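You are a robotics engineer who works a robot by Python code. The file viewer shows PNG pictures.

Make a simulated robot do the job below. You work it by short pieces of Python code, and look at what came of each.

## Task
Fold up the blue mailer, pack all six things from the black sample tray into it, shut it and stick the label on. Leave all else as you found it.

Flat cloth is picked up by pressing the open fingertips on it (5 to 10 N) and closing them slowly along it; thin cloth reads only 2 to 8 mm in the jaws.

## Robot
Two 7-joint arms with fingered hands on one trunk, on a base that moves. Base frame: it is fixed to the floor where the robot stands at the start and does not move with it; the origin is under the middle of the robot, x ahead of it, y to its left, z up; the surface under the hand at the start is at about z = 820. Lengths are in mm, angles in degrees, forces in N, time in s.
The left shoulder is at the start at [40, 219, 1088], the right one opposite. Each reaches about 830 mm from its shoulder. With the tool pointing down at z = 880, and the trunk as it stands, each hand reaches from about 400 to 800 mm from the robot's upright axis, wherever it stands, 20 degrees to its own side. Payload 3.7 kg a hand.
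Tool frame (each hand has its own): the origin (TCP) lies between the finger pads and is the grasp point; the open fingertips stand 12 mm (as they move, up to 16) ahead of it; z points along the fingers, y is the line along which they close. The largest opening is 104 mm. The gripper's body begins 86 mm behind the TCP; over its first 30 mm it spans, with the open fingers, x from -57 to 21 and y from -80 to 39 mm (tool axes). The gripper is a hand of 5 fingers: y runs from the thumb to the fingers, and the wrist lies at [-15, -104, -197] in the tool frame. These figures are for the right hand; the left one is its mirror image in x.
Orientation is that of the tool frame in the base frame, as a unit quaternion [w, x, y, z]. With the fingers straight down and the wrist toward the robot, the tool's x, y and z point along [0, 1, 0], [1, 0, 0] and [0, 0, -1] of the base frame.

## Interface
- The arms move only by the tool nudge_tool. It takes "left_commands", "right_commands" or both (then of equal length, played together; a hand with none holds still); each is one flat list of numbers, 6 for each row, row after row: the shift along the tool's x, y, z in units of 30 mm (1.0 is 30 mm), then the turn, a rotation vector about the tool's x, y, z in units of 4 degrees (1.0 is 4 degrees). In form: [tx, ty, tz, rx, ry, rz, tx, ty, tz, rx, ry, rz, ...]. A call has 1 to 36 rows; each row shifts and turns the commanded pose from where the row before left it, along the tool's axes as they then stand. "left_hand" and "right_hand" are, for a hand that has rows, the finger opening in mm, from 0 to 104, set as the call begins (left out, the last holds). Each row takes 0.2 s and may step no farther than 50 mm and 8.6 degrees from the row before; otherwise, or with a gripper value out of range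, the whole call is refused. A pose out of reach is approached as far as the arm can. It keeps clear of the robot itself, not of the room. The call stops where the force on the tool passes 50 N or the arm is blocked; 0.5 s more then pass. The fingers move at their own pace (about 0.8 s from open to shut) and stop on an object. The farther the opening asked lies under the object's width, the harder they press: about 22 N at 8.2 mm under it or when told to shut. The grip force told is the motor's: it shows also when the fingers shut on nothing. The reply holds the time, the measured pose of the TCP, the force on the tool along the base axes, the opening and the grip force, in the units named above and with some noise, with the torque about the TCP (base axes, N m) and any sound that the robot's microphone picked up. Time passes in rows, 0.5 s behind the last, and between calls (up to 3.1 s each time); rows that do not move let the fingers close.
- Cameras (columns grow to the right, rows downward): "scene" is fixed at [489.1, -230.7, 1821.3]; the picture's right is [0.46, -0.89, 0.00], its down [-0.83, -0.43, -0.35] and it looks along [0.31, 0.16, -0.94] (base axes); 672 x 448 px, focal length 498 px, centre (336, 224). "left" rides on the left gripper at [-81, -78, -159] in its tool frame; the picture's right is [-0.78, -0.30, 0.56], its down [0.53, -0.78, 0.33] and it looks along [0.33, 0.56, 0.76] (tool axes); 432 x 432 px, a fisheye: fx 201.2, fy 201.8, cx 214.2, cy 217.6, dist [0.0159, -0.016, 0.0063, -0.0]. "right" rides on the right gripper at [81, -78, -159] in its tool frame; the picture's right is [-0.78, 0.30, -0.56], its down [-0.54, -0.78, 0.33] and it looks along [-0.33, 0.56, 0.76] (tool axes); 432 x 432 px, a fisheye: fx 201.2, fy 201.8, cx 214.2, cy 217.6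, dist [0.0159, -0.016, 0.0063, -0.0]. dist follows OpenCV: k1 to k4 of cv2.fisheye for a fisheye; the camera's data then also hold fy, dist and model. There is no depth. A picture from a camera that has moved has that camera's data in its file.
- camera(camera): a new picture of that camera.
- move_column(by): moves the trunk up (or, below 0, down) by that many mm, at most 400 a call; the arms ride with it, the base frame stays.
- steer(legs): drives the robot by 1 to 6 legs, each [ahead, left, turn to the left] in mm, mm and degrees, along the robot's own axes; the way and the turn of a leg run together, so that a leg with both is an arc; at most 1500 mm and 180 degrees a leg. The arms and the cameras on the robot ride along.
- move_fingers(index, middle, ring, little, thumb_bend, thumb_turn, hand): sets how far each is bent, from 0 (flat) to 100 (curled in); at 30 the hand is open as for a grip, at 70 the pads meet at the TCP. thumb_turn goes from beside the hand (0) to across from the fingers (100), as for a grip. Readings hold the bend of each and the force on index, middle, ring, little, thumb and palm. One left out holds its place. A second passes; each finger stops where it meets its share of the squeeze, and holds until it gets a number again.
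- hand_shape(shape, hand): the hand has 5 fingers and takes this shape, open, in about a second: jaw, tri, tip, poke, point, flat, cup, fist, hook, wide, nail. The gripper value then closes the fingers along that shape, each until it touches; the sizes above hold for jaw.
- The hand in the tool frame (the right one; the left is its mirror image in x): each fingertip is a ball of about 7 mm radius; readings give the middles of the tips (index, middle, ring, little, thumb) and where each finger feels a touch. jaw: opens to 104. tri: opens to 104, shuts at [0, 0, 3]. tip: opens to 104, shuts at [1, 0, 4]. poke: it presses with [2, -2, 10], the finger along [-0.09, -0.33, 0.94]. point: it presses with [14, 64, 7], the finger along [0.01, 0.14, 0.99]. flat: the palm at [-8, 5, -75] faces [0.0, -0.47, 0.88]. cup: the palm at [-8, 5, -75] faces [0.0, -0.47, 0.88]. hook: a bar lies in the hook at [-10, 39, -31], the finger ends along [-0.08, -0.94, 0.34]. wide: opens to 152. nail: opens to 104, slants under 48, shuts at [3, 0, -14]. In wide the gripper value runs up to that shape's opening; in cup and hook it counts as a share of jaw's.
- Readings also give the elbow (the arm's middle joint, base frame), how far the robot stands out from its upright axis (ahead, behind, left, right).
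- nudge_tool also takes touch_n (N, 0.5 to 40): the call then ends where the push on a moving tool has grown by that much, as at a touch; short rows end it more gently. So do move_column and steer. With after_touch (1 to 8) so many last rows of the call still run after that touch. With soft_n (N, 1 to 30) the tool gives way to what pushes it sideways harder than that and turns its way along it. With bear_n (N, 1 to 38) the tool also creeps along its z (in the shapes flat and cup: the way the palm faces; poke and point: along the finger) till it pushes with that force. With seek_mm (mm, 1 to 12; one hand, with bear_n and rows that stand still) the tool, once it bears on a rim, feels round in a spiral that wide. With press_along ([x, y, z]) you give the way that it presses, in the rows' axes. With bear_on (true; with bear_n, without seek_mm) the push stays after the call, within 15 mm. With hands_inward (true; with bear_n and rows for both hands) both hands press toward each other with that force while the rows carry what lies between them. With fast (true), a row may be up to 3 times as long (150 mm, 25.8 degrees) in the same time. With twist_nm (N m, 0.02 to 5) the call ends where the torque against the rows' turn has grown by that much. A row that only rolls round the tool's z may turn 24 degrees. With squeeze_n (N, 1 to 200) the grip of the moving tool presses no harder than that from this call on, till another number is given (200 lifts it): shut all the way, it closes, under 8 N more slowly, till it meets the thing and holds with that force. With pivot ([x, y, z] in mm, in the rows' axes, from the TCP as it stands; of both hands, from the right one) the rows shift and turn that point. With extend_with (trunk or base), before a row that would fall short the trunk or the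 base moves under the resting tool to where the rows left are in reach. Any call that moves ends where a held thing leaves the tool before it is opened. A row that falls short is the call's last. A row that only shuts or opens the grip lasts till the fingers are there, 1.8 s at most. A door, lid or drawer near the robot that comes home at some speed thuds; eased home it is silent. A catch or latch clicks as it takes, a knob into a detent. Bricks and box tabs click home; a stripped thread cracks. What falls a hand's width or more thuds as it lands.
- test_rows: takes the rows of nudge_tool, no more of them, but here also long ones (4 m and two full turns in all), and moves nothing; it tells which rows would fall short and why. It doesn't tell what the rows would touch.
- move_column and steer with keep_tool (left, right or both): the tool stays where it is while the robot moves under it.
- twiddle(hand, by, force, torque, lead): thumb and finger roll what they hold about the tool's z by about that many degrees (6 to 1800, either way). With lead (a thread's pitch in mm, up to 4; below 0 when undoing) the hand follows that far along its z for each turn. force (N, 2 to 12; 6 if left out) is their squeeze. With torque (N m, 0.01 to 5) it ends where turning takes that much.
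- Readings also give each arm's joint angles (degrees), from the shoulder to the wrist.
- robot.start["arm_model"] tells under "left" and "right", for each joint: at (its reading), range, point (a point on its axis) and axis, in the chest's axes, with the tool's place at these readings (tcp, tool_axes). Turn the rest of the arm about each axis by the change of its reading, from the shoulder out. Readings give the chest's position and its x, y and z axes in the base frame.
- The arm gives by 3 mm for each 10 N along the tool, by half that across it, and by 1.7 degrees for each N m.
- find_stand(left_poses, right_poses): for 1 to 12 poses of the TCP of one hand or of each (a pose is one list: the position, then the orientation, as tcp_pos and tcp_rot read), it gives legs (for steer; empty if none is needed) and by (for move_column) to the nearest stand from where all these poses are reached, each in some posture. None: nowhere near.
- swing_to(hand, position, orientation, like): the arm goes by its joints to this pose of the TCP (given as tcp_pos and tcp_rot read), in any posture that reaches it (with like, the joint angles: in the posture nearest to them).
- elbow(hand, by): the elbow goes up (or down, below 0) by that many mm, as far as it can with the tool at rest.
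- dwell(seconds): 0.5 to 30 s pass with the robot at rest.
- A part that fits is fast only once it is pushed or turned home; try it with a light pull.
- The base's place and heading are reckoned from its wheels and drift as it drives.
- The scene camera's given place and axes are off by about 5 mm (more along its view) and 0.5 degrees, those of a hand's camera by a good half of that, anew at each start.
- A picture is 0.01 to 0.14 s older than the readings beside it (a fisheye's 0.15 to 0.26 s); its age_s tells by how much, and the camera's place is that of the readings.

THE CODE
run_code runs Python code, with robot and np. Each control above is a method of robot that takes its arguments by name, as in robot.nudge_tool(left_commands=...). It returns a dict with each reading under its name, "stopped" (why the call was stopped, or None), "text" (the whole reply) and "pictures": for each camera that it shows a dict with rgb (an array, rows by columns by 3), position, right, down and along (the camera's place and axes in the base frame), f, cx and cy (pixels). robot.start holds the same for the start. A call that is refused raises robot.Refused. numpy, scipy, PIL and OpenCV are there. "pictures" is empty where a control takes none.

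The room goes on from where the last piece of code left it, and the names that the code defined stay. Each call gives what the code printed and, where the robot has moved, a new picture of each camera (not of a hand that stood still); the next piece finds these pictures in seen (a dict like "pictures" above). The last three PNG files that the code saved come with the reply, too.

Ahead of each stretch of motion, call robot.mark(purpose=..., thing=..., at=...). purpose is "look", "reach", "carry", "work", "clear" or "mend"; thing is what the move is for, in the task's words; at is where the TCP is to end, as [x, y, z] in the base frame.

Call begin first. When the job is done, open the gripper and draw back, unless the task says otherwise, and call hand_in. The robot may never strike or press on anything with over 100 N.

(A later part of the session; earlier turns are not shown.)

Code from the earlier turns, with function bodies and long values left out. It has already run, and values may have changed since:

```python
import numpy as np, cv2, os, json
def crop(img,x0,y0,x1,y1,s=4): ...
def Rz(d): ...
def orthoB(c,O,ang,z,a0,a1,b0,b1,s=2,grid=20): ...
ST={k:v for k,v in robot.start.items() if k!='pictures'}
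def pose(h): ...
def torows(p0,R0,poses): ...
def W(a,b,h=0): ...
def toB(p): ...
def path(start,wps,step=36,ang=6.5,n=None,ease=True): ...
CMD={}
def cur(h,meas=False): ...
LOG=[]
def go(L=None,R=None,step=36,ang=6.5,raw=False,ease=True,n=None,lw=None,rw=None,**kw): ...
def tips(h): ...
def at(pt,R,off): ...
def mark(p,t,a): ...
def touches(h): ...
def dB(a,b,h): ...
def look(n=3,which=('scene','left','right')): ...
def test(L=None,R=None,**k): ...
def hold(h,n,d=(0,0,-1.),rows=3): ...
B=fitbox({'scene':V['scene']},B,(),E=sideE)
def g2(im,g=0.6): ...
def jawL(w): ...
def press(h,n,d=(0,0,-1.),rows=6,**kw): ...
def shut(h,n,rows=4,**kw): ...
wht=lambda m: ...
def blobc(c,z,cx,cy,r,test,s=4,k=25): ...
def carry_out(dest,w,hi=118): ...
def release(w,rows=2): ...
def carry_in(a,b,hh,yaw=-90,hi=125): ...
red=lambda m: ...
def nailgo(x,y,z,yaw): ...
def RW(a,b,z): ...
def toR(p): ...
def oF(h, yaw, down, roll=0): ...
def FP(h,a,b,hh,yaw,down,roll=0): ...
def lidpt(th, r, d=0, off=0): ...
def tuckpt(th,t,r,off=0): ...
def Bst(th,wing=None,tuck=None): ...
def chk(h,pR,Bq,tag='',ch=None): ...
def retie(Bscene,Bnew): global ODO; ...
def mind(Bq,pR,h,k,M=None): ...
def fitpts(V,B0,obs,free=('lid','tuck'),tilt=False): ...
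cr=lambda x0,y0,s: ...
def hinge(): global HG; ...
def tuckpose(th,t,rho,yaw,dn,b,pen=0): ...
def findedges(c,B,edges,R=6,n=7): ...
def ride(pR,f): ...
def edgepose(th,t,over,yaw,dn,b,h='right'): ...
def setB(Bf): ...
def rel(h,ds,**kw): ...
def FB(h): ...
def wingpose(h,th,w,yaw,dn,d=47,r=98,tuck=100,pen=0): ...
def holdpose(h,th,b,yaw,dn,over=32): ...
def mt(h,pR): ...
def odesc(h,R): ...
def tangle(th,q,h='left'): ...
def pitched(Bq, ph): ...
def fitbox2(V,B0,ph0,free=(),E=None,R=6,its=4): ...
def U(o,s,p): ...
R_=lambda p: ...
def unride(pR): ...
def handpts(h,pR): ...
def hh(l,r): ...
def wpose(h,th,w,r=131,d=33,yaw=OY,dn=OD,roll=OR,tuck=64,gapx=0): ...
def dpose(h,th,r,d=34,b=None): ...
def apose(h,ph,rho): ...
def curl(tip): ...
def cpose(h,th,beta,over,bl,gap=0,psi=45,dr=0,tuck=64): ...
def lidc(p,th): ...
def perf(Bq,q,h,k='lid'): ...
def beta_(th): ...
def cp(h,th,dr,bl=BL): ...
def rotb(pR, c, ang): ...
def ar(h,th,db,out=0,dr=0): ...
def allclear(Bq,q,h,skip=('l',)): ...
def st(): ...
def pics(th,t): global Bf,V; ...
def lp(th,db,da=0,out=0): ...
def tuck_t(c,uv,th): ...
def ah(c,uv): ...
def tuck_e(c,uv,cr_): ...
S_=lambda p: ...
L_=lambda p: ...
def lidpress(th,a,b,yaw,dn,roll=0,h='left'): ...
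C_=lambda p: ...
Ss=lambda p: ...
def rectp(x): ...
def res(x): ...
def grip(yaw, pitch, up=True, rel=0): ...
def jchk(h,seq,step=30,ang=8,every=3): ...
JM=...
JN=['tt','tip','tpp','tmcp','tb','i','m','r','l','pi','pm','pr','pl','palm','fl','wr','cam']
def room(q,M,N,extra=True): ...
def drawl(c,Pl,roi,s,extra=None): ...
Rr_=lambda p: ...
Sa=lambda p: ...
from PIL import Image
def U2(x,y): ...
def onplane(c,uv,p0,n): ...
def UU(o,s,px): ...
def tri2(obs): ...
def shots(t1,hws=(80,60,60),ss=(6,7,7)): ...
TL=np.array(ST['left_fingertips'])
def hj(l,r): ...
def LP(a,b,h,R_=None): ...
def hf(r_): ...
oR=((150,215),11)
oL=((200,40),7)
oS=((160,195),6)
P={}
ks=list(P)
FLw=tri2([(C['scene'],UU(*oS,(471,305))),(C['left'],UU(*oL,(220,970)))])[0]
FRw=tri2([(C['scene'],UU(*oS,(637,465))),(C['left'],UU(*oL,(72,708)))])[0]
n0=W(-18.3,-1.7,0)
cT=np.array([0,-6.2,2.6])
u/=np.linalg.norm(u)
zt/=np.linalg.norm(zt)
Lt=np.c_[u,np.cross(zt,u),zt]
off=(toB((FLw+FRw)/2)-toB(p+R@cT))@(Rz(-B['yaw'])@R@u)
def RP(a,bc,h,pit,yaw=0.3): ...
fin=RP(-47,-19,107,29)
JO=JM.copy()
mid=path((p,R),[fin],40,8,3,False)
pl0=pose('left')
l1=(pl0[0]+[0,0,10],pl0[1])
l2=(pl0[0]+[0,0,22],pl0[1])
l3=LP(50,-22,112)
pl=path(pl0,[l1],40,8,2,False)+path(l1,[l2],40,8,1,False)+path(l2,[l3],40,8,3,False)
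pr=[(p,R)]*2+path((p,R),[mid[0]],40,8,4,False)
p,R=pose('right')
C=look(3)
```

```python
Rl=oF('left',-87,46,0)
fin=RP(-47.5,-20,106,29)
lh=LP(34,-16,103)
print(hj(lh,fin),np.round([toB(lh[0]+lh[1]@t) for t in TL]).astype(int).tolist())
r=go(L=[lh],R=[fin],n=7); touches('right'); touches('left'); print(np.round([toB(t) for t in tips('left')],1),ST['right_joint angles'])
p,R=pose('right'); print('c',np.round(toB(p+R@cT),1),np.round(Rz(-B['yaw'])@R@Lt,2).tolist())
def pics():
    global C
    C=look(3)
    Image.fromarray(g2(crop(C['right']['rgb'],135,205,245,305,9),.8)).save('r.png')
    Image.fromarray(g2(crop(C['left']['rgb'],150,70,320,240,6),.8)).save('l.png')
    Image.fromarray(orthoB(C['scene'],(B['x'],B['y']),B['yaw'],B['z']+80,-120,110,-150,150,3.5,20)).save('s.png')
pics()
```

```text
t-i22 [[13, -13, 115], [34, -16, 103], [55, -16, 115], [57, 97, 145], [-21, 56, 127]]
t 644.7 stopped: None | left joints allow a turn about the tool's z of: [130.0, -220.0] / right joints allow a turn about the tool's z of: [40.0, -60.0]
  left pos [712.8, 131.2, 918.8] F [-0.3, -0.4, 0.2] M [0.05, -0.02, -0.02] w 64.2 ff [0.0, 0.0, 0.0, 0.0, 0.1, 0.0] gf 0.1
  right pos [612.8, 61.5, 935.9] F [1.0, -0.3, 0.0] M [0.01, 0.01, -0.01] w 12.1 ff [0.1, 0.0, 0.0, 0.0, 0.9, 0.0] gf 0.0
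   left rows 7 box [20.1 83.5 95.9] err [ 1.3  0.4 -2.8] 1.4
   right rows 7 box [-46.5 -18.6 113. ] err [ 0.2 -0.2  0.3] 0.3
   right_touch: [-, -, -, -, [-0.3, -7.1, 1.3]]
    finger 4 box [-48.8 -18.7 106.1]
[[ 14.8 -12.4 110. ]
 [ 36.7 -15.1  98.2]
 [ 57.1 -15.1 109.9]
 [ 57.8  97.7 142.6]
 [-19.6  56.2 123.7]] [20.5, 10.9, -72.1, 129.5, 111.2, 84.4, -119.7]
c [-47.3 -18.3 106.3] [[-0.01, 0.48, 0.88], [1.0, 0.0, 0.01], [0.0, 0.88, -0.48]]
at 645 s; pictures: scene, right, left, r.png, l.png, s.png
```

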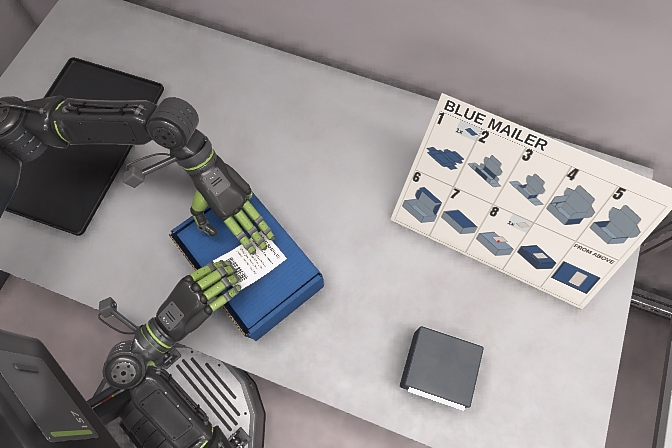

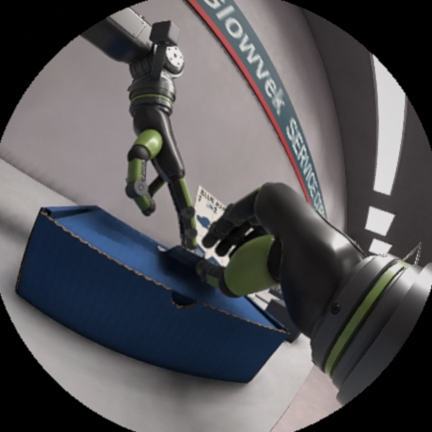

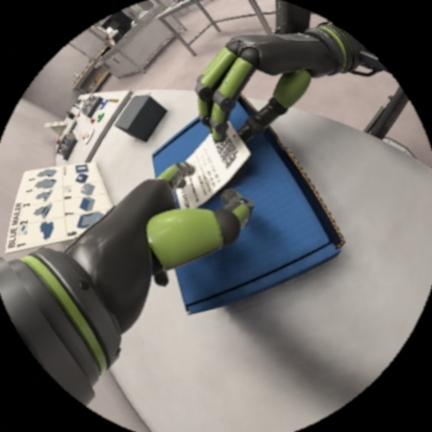

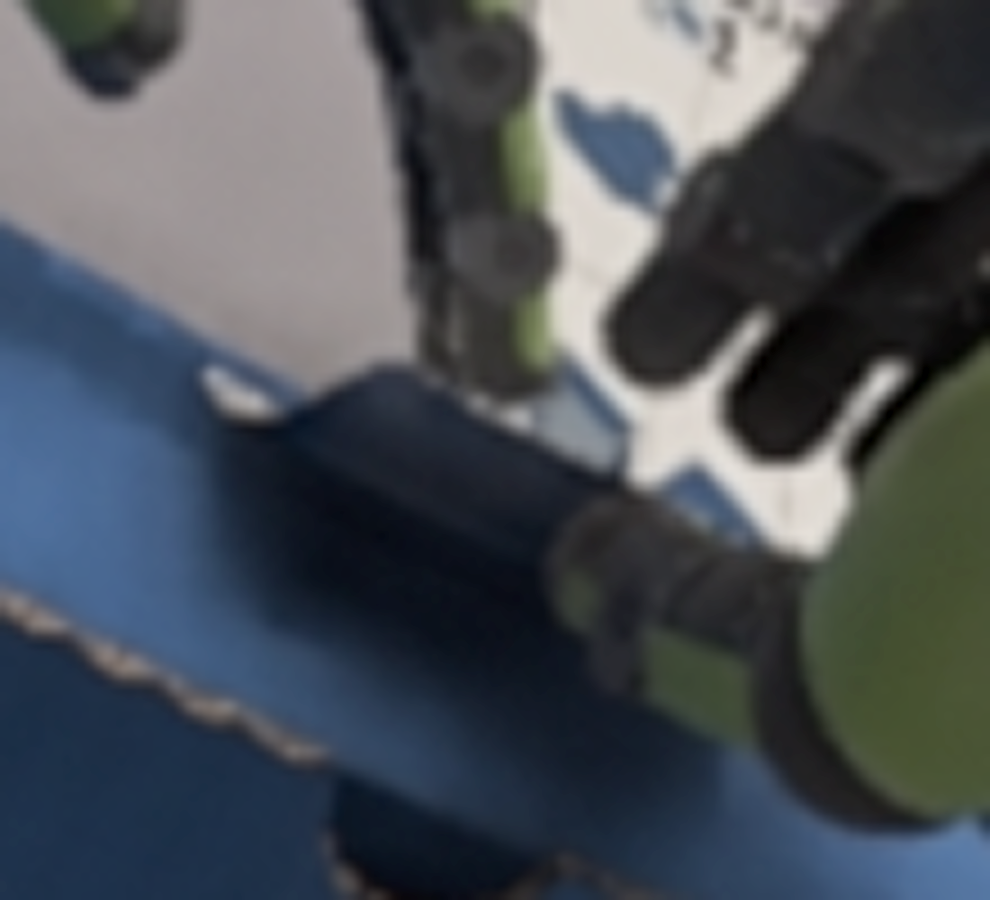

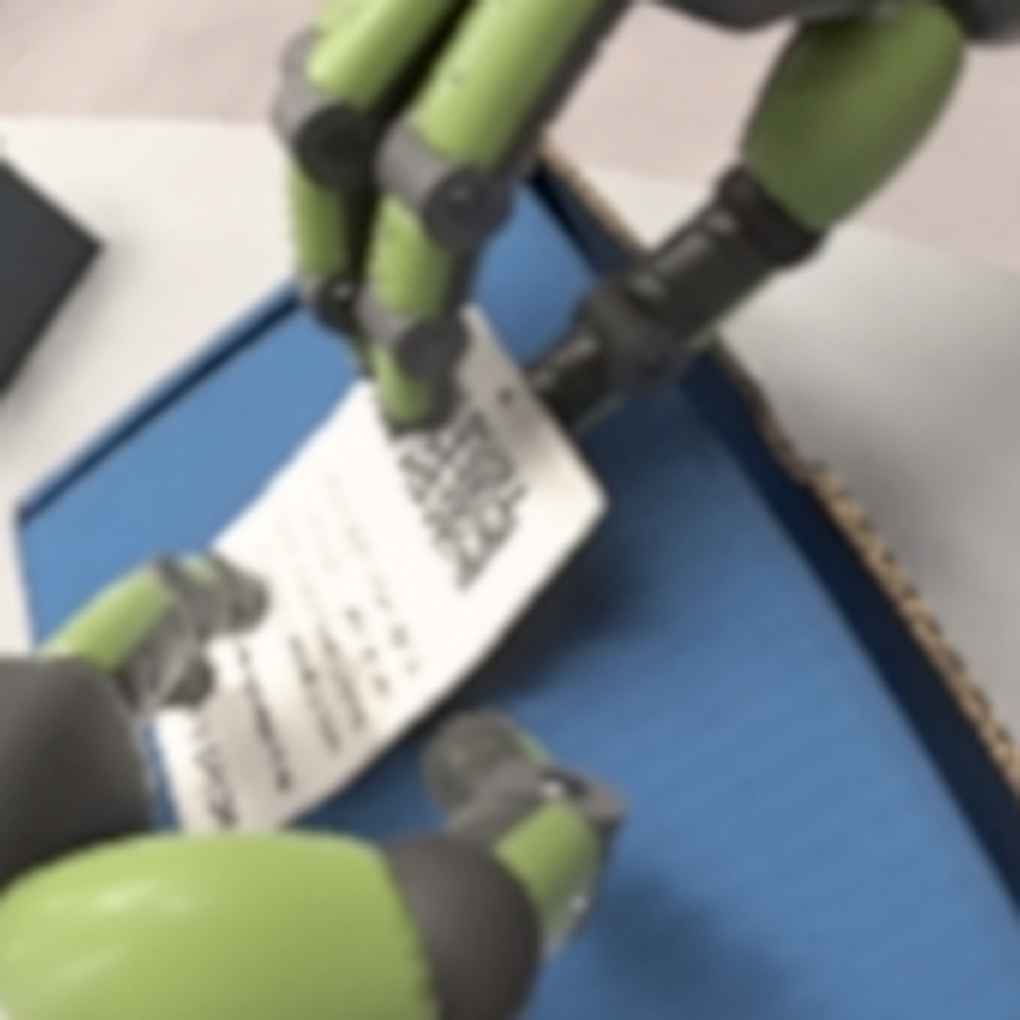

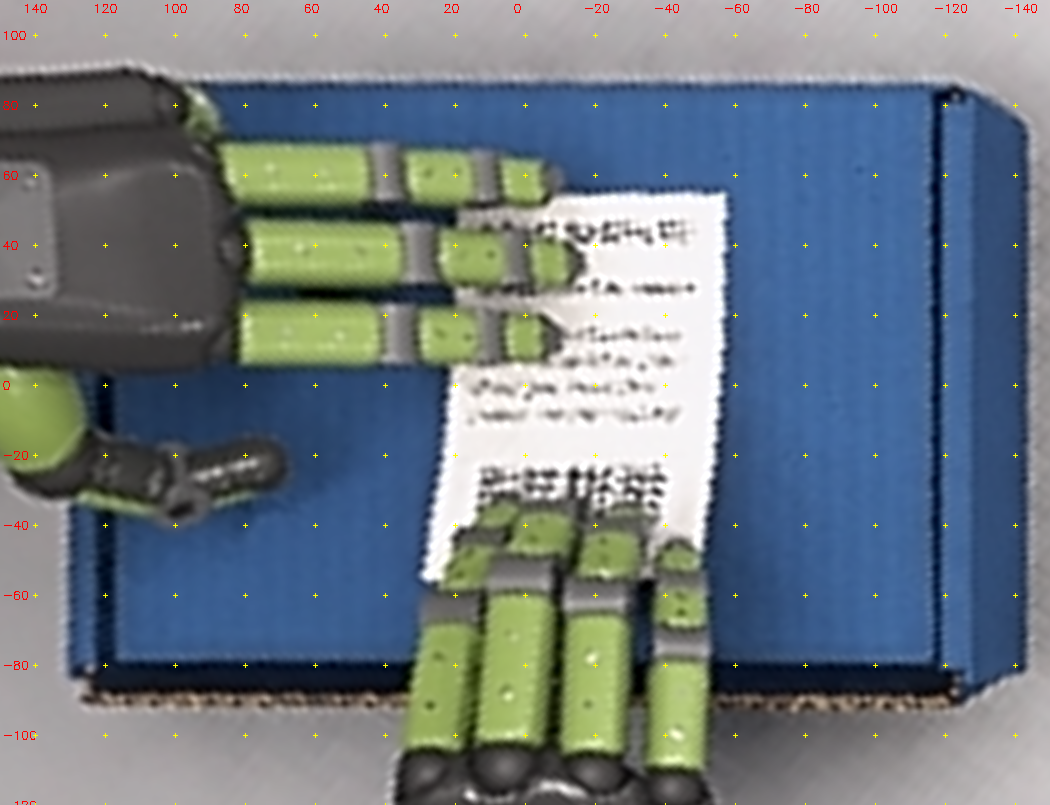

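```python
mark('work','label',LP(36,-20,86)[0])
l0=cur('left'); r0=cur('right')
r=go(L=[(l0[0]+dB(0,-5,-8) if False else l0[0]+Rz(B['yaw'])@np.array([0,-5,-8.]),l0[1])],R=[(r0[0]+Rz(B['yaw'])@np.array([2,0,0.]),r0[1])],n=2,ease=False)
print(np.round(toB(tips('left')[1]),1))
d=Rz(B['yaw'])@np.array([0,np.sin(np.radians(22)),-np.cos(np.radians(22))])
hold('left',11,d=d,rows=9); r=LOG[-1]
print(np.round([toB(t) for t in tips('left')],1),FB('left'),FB('right'),ST['right_finger forces']); print([l for l in r['text'].split('\n') if not any(l.startswith(k) for k in ('left','right','chest','robot x','stands','trunk','clock'))])
pics()
```

```text
t 645.5 stopped: None | left joints allow a turn about the tool's z of: [130.0, -220.0] / right joints allow a turn about the tool's z of: [40.0, -60.0]
  left pos [711.8, 126.6, 909.8] F [0.3, -0.2, -0.5] M [-0.01, 0.0, -0.02] w 64.2 ff [0.0, 0.1, 0.0, 0.0, 0.1, 0.0] gf 0.1
  right pos [615.3, 61.6, 935.8] F [0.0, 0.3, 0.0] M [-0.03, -0.01, 0.0] w 12.1 ff [0.0, 0.0, 0.0, 0.1, 0.9, 0.1] gf 0.0
   left rows 2 box [20.9 78.9 86.9] err [ 2.2  0.4 -3.8] 1.4
   right rows 2 box [-44.3 -17.5 112.9] err [0.8 0.6 0.2] 0.3
[ 37.5 -19.8  89.1]
t 647.5 stopped: None | left joints allow a turn about the tool's z of: [130.0, -200.0]
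  left pos [714.5, 131.7, 896.3] F [1.0, 2.2, 7.9] M [-0.93, 0.27, -0.02] w 63.7 ff [0.0, 9.0, 0.1, 0.0, 0.1, 0.0] gf 4.1
   left_touch: [-, [9.6, 104.9, -14.1], -, -, -]
    finger 1 box [ 37.4 -20.2  80.2]
[[ 15.9 -10.9  90.3]
 [ 37.5 -20.5  84. ]
 [ 58.2 -13.7  90.5]
 [ 59.  100.  119.9]
 [-18.5  58.2 101.7]] [0.1 2.4 7.9] [ 1.1  0.  -0.6] [0.0, 0.0, 0.0, 0.1, 0.4, 0.1]
[]
at 648 s; pictures: scene, left, r.png, l.png, s.png
```

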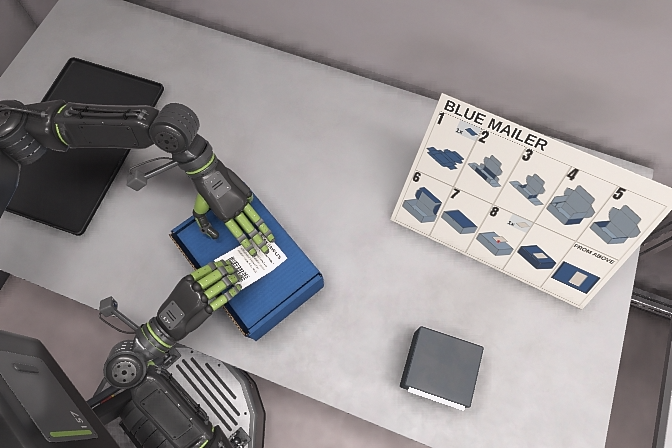

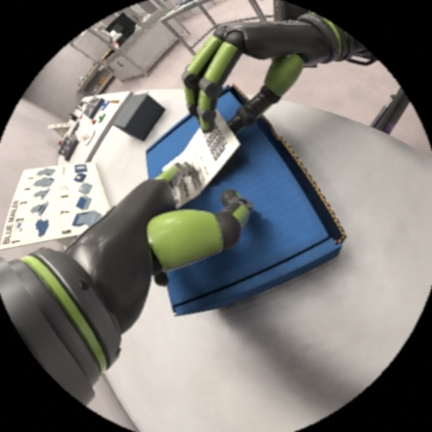

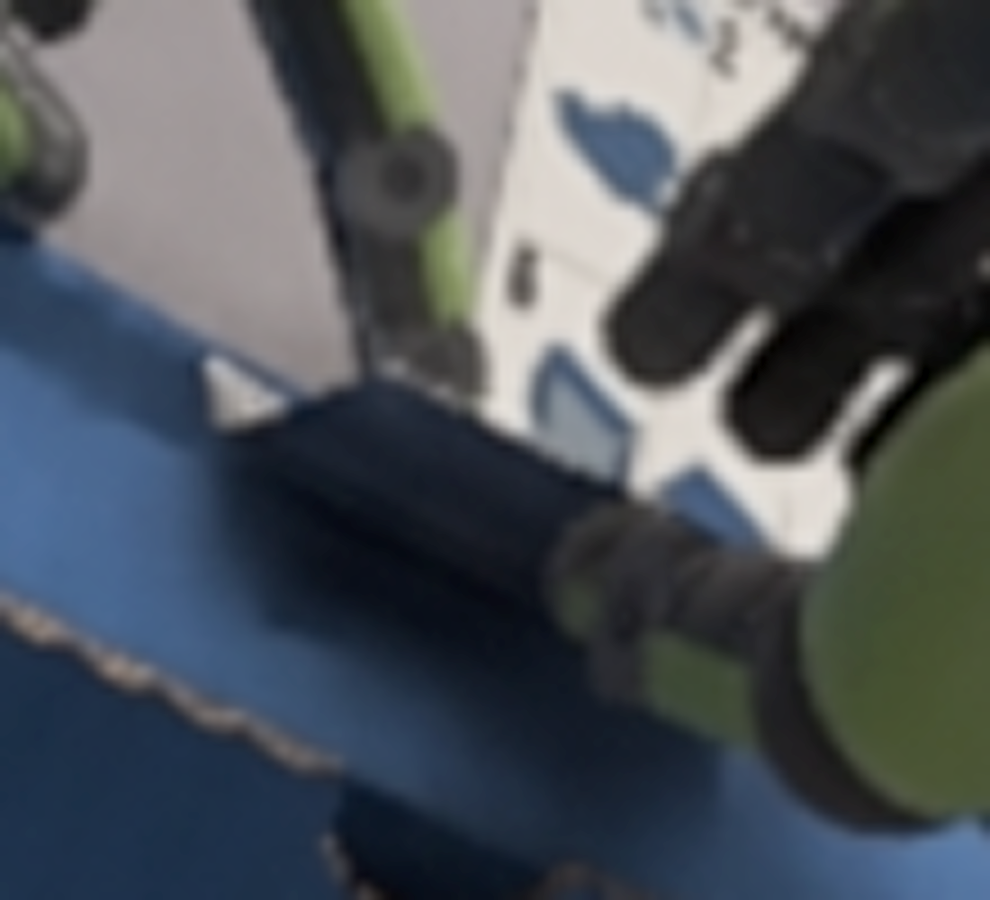

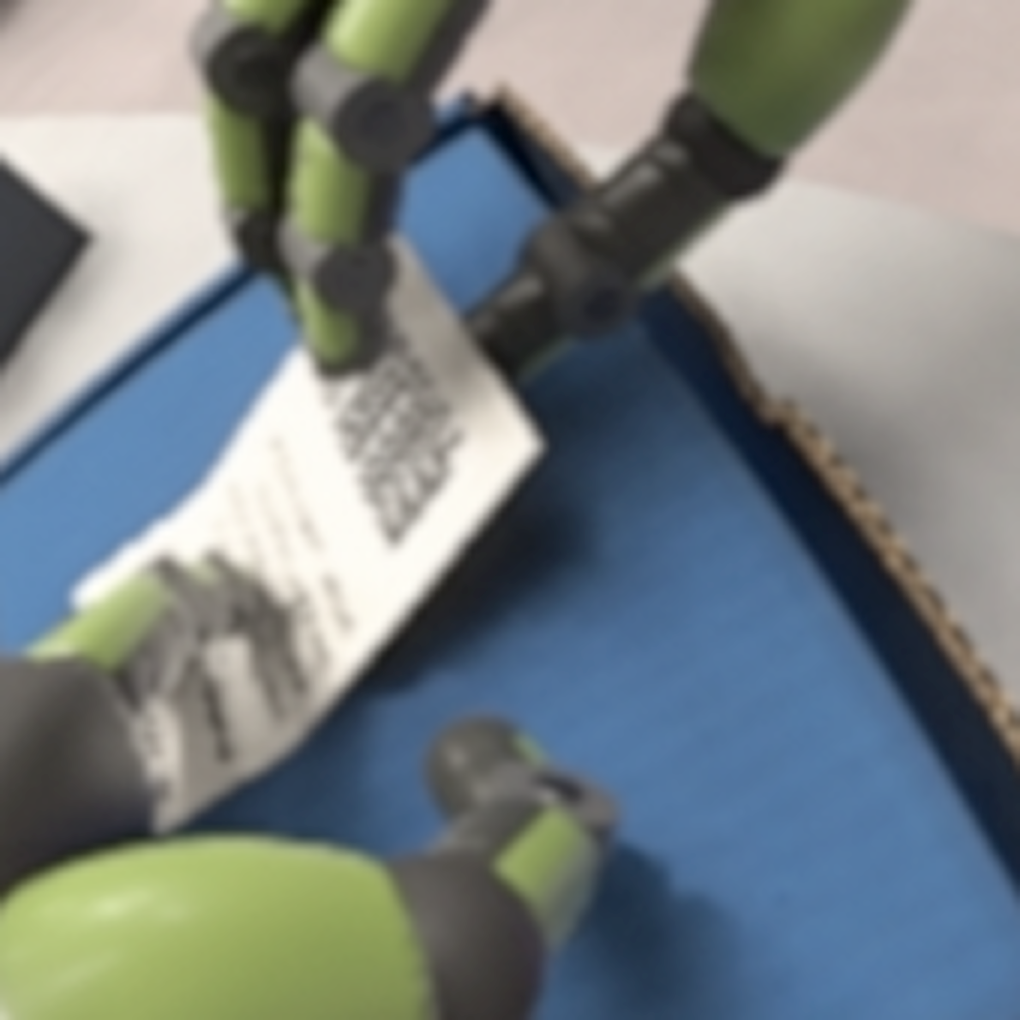

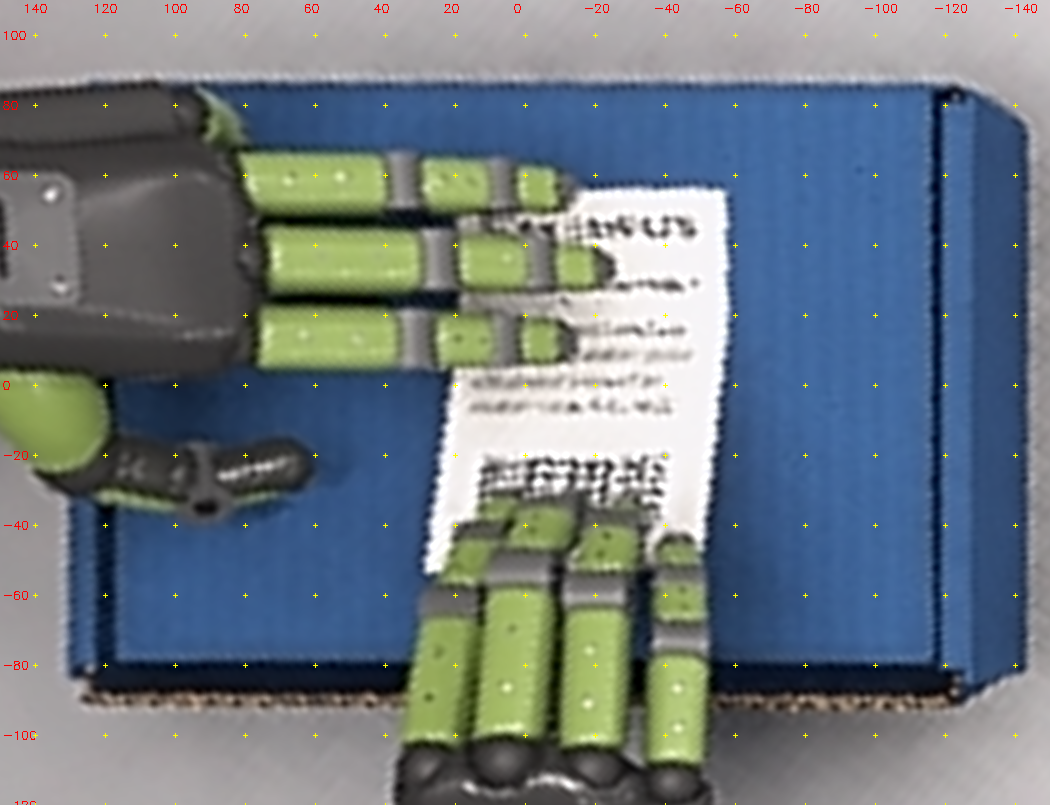

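```python
mark('clear','label',W(-75,-18,125))
p,R=cur('right')
pr=[(p+R@np.array([0,y,0]),R) for y in (3.5,7,9,9,9)]
r=go(R=pr,raw=True,rw=32); touches('right'); touches('left')
print(np.round([toB(t) for t in tips('left')],1),FB('left'),FB('right'),np.round(toB(tips('right')[4]),1),ST['right_fingertips'][4]); print([l for l in r['text'].split('\n') if not any(l.startswith(k) for k in ('left','right','chest','robot x','stands','trunk','clock'))])
pics()
```

```text
t 649.0 stopped: None | right joints allow a turn about the tool's z of: [40.0, -60.0]
  right pos [619.0, 60.7, 943.9] F [-0.2, 0.2, 0.7] M [-0.01, -0.03, -0.01] w 32.7 ff [0.1, 0.0, 0.0, 0.1, 0.0, 0.1] gf 0.1
   right rows 5 box [-40.5 -17.  121. ] err [0.5 1.4 0.4] 0.3
   left_touch: [-, [10.0, 107.7, -16.0], -, -, -]
    finger 1 box [ 36.3 -20.5  80.4]
[[ 14.2  -8.2  88.7]
 [ 36.3 -19.4  84.3]
 [ 56.5 -11.   88.9]
 [ 57.2 102.9 117.7]
 [-20.2  60.9  99.6]] [-0.2  2.2 10.8] [-0.3  0.1  0.7] [-49.5 -16.7  98.6] [-0.2, -24.0, 2.9]
[]
at 649 s; pictures: scene, right, left, r.png, l.png, s.png
```

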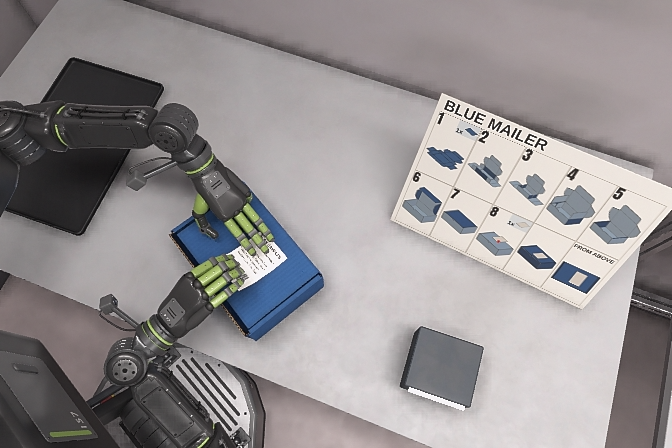

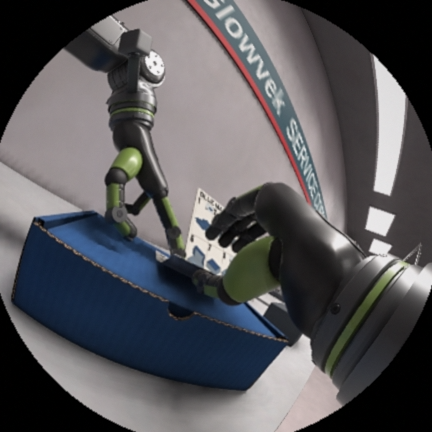

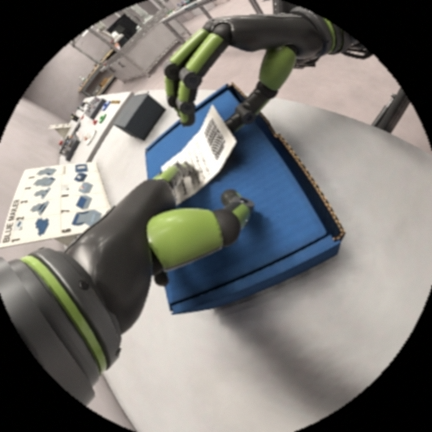

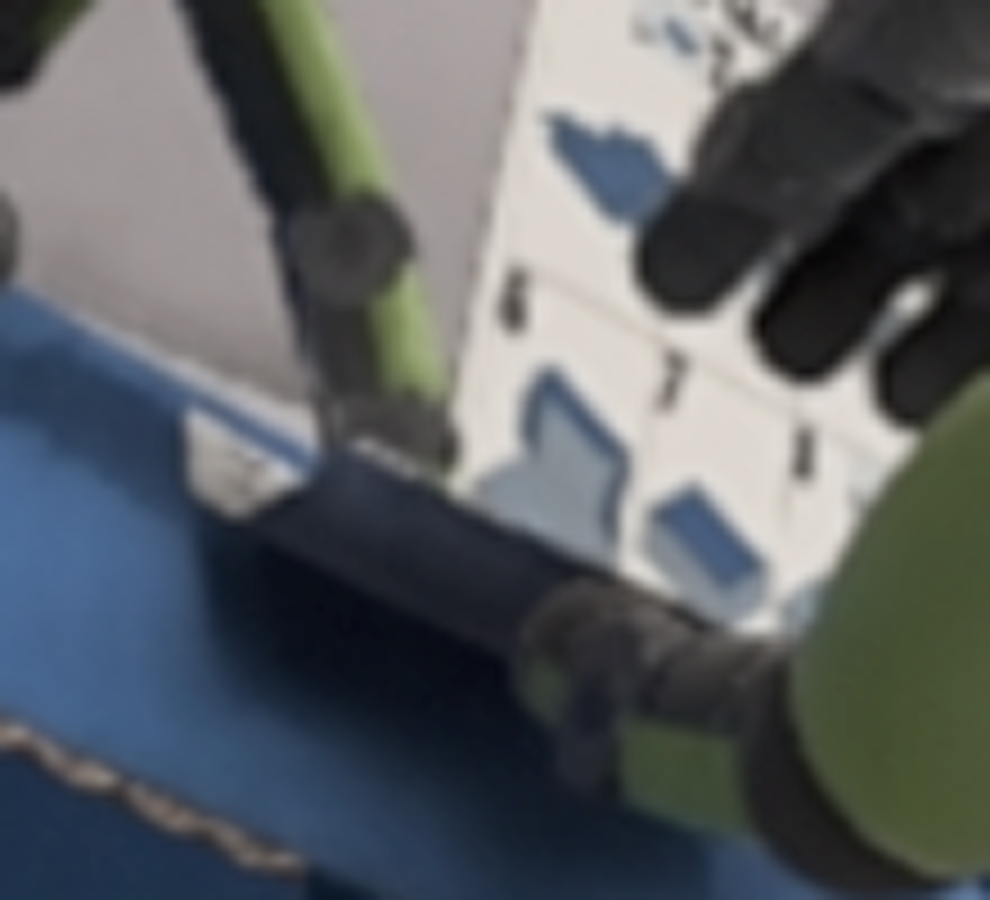

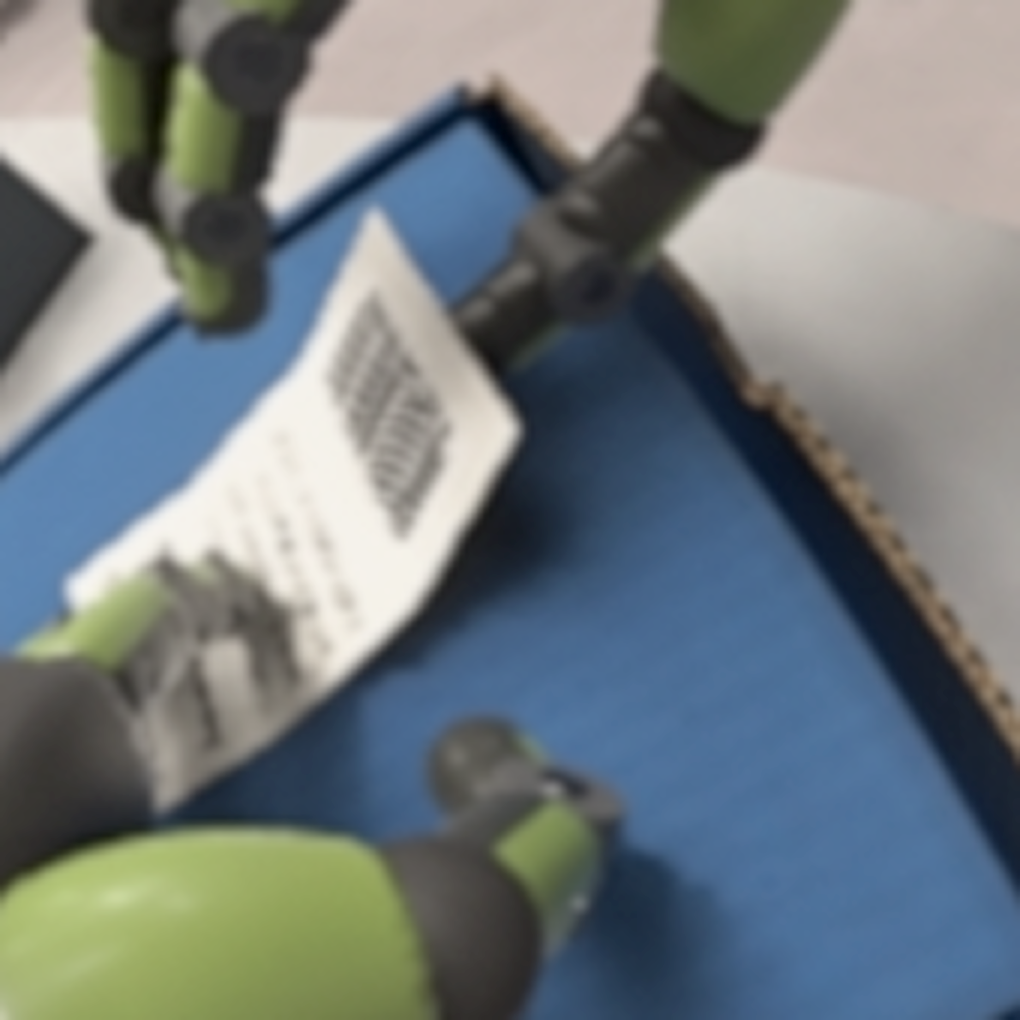

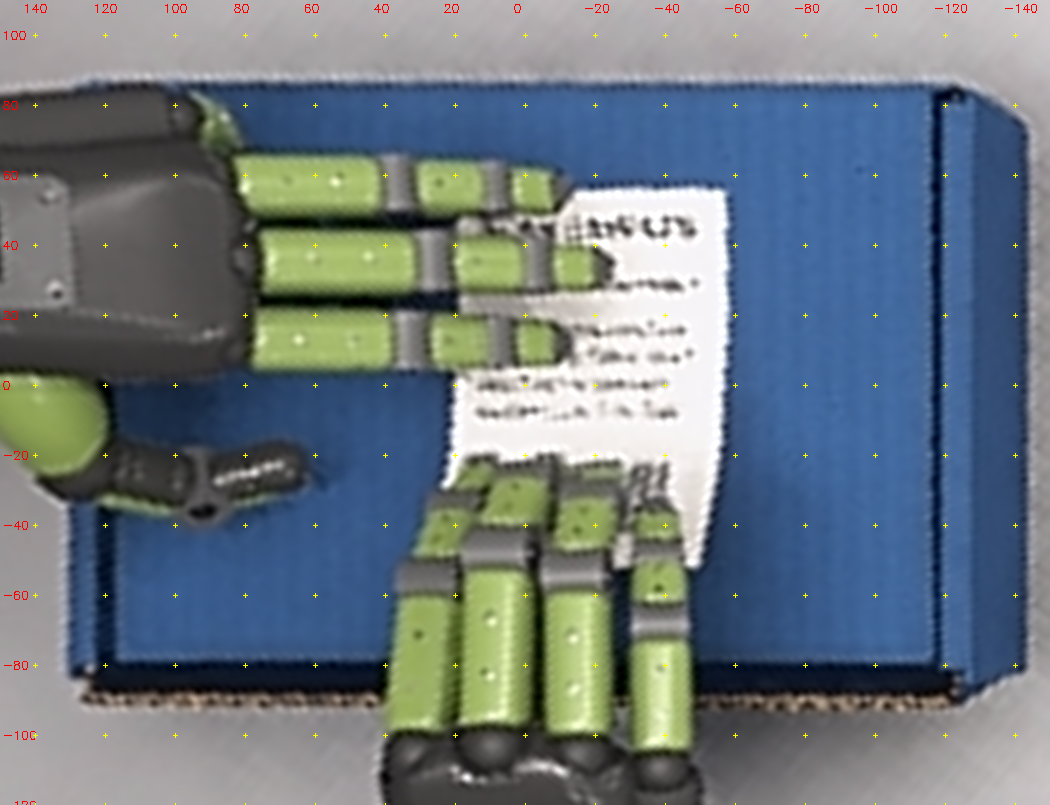

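```python
p,R=cur('right')
q=(p+Rz(B['yaw'])@np.array([-22,0,4.]),R)
print(room(q,JM,JN))
r=go(R=[q],n=5,ease=False,touch_n=2.5); touches('right'); touches('left')
print(FB('left'),FB('right'),np.round(toB(tips('right')[4]),1)); print([l for l in r['text'].split('\n') if not any(l.startswith(k) for k in ('left','right','chest','robot x','stands','trunk','clock'))])
pics()
```

```text
box:tt14
t 650.7 stopped: None | right joints allow a turn about the tool's z of: [40.0, -40.0]
  right pos [598.7, 68.6, 948.1] F [0.6, -0.1, -1.3] M [0.03, -0.01, 0.0] w 32.2 ff [0.0, 0.0, 0.0, 0.1, 0.1, 0.0] gf 0.1
   right rows 5 box [-62.3 -17.3 125.2] err [0.6 1.1 0.6] 0.3
   left_touch: [-, [8.8, 107.9, -16.7], -, -, -]
    finger 1 box [ 35.9 -21.   78.7]
[-0.8  3.4 11.6] [ 0.6  0.1 -1.3] [-71.3 -17.  102.8]
[]
at 651 s; pictures: scene, right, r.png, l.png, s.png
```

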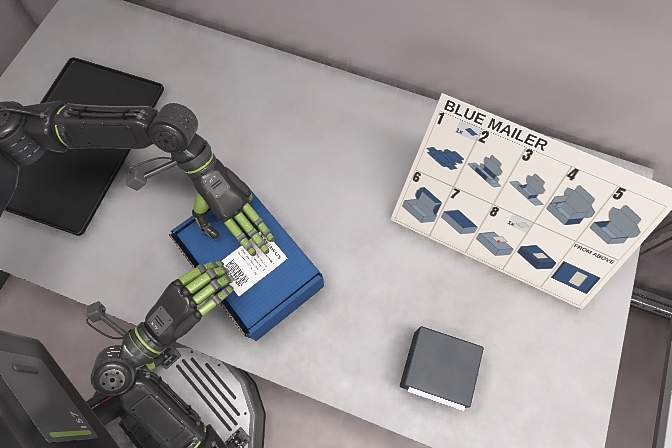

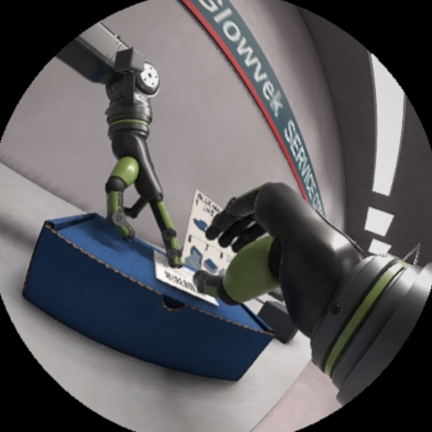

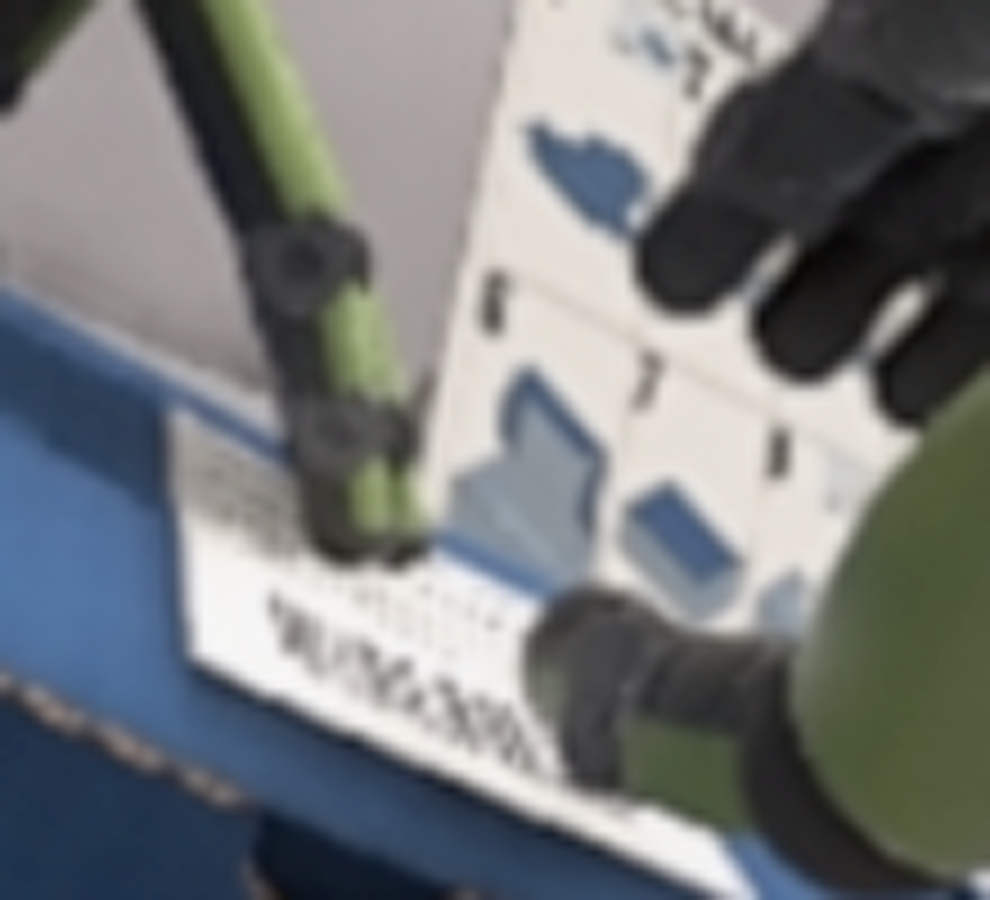

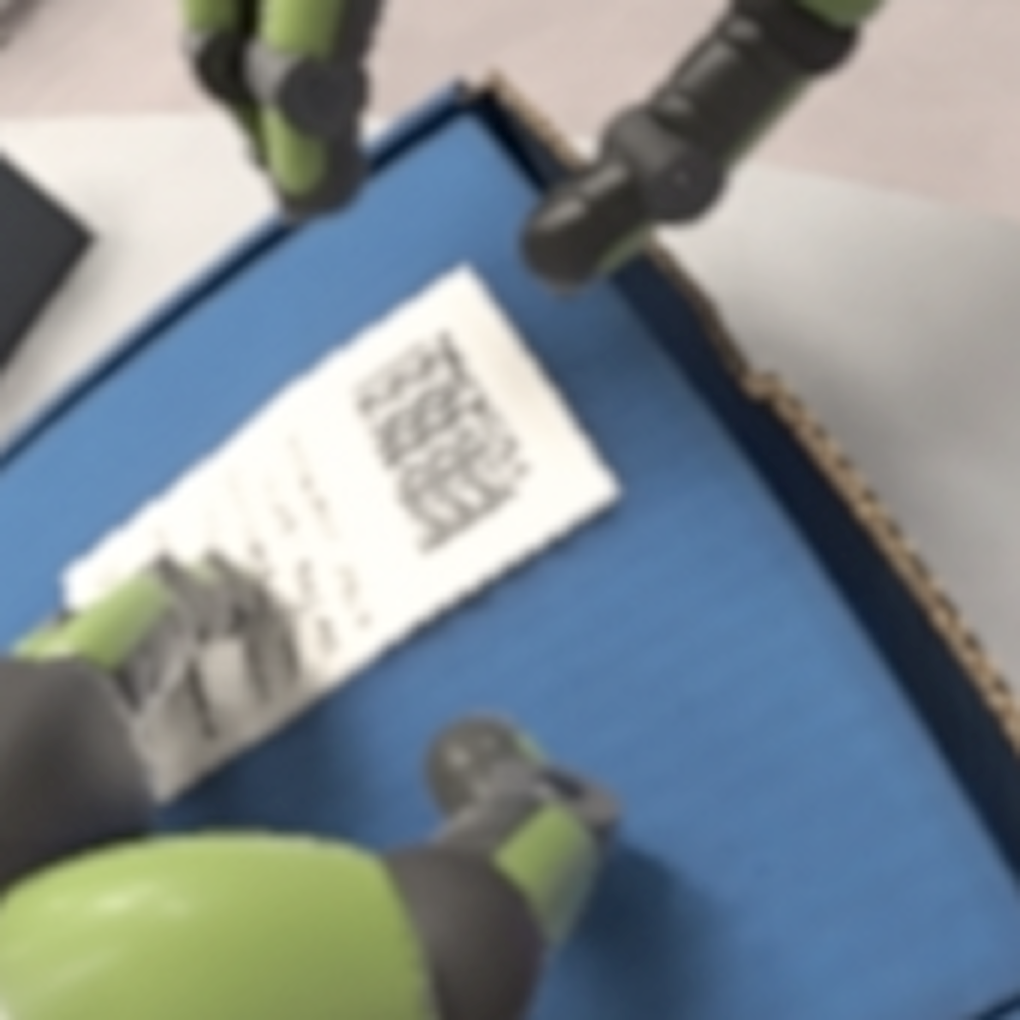

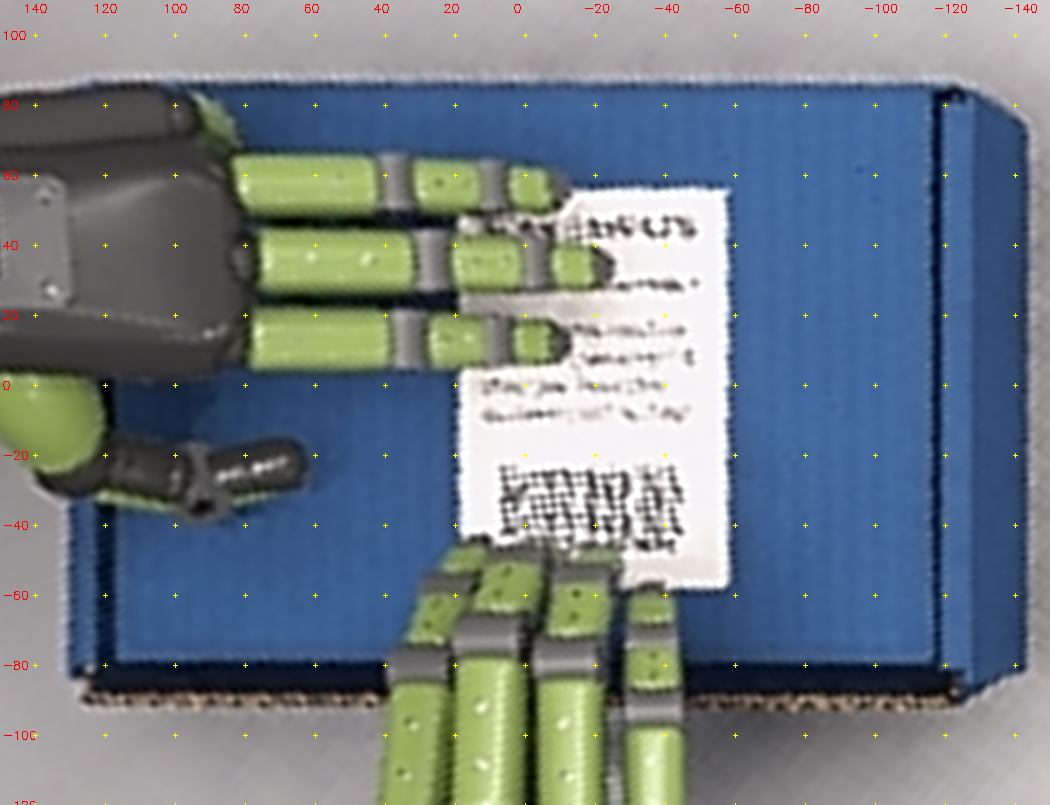

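```python
Bz=Rz(B['yaw'])
def hop(da,db=0,up=31,back=9):
    l0=pose('left'); a1=(l0[0]-d*up*.7,l0[1]); a2=(l0[0]-d*up+Bz@np.array([da*.25,db*.25,0]),l0[1]); a3=(l0[0]-d*up+Bz@np.array([da*.8,db*.8,0]),l0[1]); a4=(l0[0]-d*up+Bz@np.array([da,db,-back]),l0[1])
    return path(l0,[a1],40,8,2,False)+path(a1,[a2],40,8,2,False)+path(a2,[a3],40,8,2,False)+path(a3,[a4],40,8,2,False)
CMD.pop('left',None)
pl=hop(-36)
rs=[(W(-72,-55,158),grip(B['yaw']+3,29,False,5)),(W(-60,-215,205),grip(B['yaw']+12,28,False,5))]
pr=path(cur('right'),rs,40,8,8,True)
print(len(pl),len(pr),[hj(a,b_) for a,b_ in zip(pl,pr)][::2],[room(q,JM,JN) for q in pr[:3]])
print(robot.test_rows(right_commands=torows(*cur('right'),pr),left_commands=torows(*cur('left'),pl))['text'][:100].split('\n')[0])
print(max(np.linalg.norm(a[0]-b_[0]) for a,b_ in zip(pr,pr[1:])))
```

```text
8 8 ['t-i52', 't-i93', 'i-tt132', 'i-tt185'] ['box:tt28', '', '']
right hand would fall short: row 3, 4, 5, 6, 7, 8 (row 3: joint 4 at its end (1 is at the shoulder);
32.295898741701336
at 651 s; pictures: scene
```

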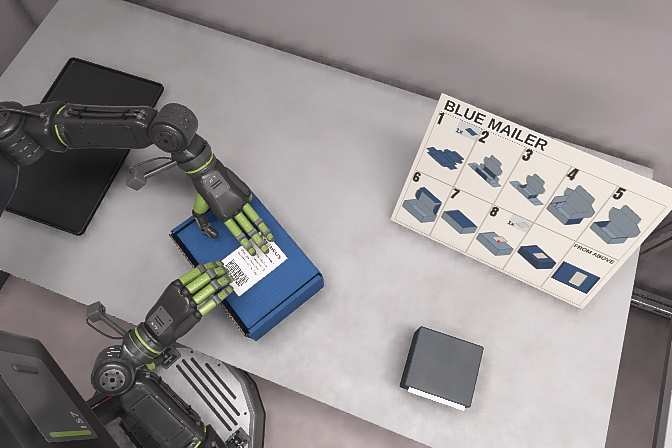

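```python
for rs in ([(W(-55,-60,158),grip(B['yaw'],22,False,5)),(W(-10,-200,176),grip(-14,12,False,5))],[(W(-50,-60,158),grip(B['yaw'],20,False,5)),(W(5,-220,170),grip(-14,8,False,5))]):
    pr=path(cur('right'),rs,40,8,8,True)
    t=robot.test_rows(right_commands=torows(*cur('right'),pr),left_commands=torows(*cur('left'),pl))['text'][:100].split('\n')[0]
    print([hj(a,b_) for a,b_ in zip(pl,pr)][::2],[room(q,JM,JN) for q in pr],t)
    if t.startswith('every'): break
```

```text
['t-i49', 'i-tt76', 'i-tt103', 'm-tt151'] ['box:tt26', 'box:tt44', '', '', '', '', '', ''] right hand would fall short: row 5 (row 5: joint 4 at its end (1 is at the shoulder); short by 21.0 
['t-i50', 'i-tt74', 'm-tt111', 'm-tt166'] ['box:tt28', 'box:tpp41', 'box:tpp40', 'box:tmcp39', 'box:tmcp36', '', '', ''] every row is in reach
at 651 s; pictures: scene
```

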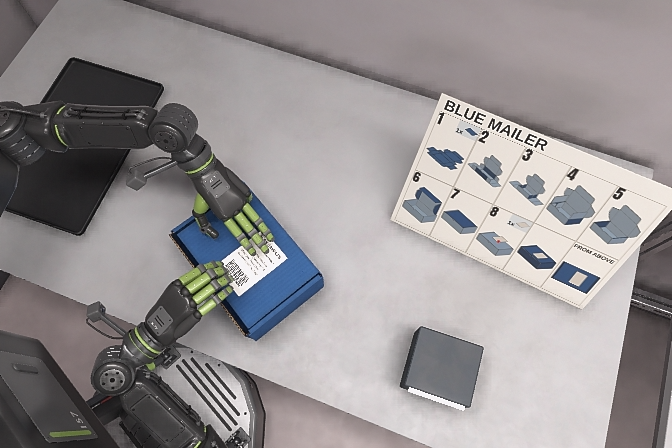

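```python
mark('work','label',LP(0,-20,80)[0])
r=go(L=pl,R=pr,raw=True); print(np.round([toB(t) for t in tips('left')],1)[:3]); touches('left')
Cs=look(2,('scene',))['scene']
Image.fromarray(orthoB(Cs,(B['x'],B['y']),B['yaw'],B['z']+80,-120,110,-150,150,3.5,20)).save('s0.png')
tp=toB(tips('left')[1])
if abs(tp[0])<8 and abs(tp[1]+20)<10 and not r['stopped']:
    r=press('left',12,d=d,rows=10); touches('left'); print(np.round([toB(t) for t in tips('left')],1),FB('left'))
    print([l for l in r['text'].split('\n') if not any(l.startswith(k) for k in ('left','right','chest','robot x','stands','trunk','clock'))])
C=look(3)
Image.fromarray(g2(crop(C['left']['rgb'],130,70,300,240,6),.8)).save('l.png')
Image.fromarray(orthoB(C['scene'],(B['x'],B['y']),B['yaw'],B['z']+80,-120,110,-150,150,3.5,20)).save('s.png')
```

```text
t 652.8 stopped: None | left joints allow a turn about the tool's z of: [140.0, -190.0] / right joints allow a turn about the tool's z of: [90.0, -90.0]
  left pos [676.3, 136.4, 904.0] F [1.2, 0.3, 1.9] M [-0.18, 0.02, 0.06] w 63.6 ff [0.0, 1.8, 0.0, 0.0, 0.1, 0.0] gf 0.5
  right pos [585.2, -145.0, 990.9] F [0.5, -1.0, -0.4] M [-0.03, -0.02, 0.03] w 32.2 ff [0.0, 0.0, 0.1, 0.0, 0.0, 0.1] gf 0.0
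   left rows 8 box [-15.7  74.7  81.1] err [-0.5 -0.5 -6.6] 2.7
   right rows 8 box [   5.2 -220.4  168. ] err [ 0.1 -0.4 -2. ] 0.1
[[-20.6 -21.3  95.2]
 [  1.8 -25.4  83.7]
 [ 21.6 -23.9  94.8]]
   left_touch: [-, [11.8, 101.2, -7.9], -, -, -]
    finger 1 box [  2.6 -25.8  78.8]
t 655.1 stopped: None | left joints allow a turn about the tool's z of: [140.0, -190.0]
  left pos [677.4, 142.1, 894.9] F [1.4, 2.2, 10.4] M [-1.14, 0.22, 0.03] w 63.6 ff [0.0, 10.7, 0.1, 0.0, 0.0, 0.0] gf 4.9
   box [-16.8  80.4  72. ]
  tips [[-22.1, -15.1, 89.3], [-56.7, 53.9, 100.5]] tool [-11.3, 93.6, -23.4] [-41.5, 22.0, -29.9]
   left_touch: [-, [11.3, 106.3, -14.8], -, -, -]
    finger 1 box [  1.2 -25.7  79.9]
   left_touch: [-, [11.3, 106.3, -14.8], -, -, -]
    finger 1 box [  1.2 -25.7  79.9]
[[-22.1 -15.1  89.3]
 [  0.1 -25.5  83.9]
 [ 20.1 -17.8  89.5]
 [ 20.7  96.1 118.4]
 [-56.7  53.9 100.5]] [ 0.5  2.6 10.4]
[]
at 655 s; pictures: scene, right, left, s0.png, l.png, s.png
```

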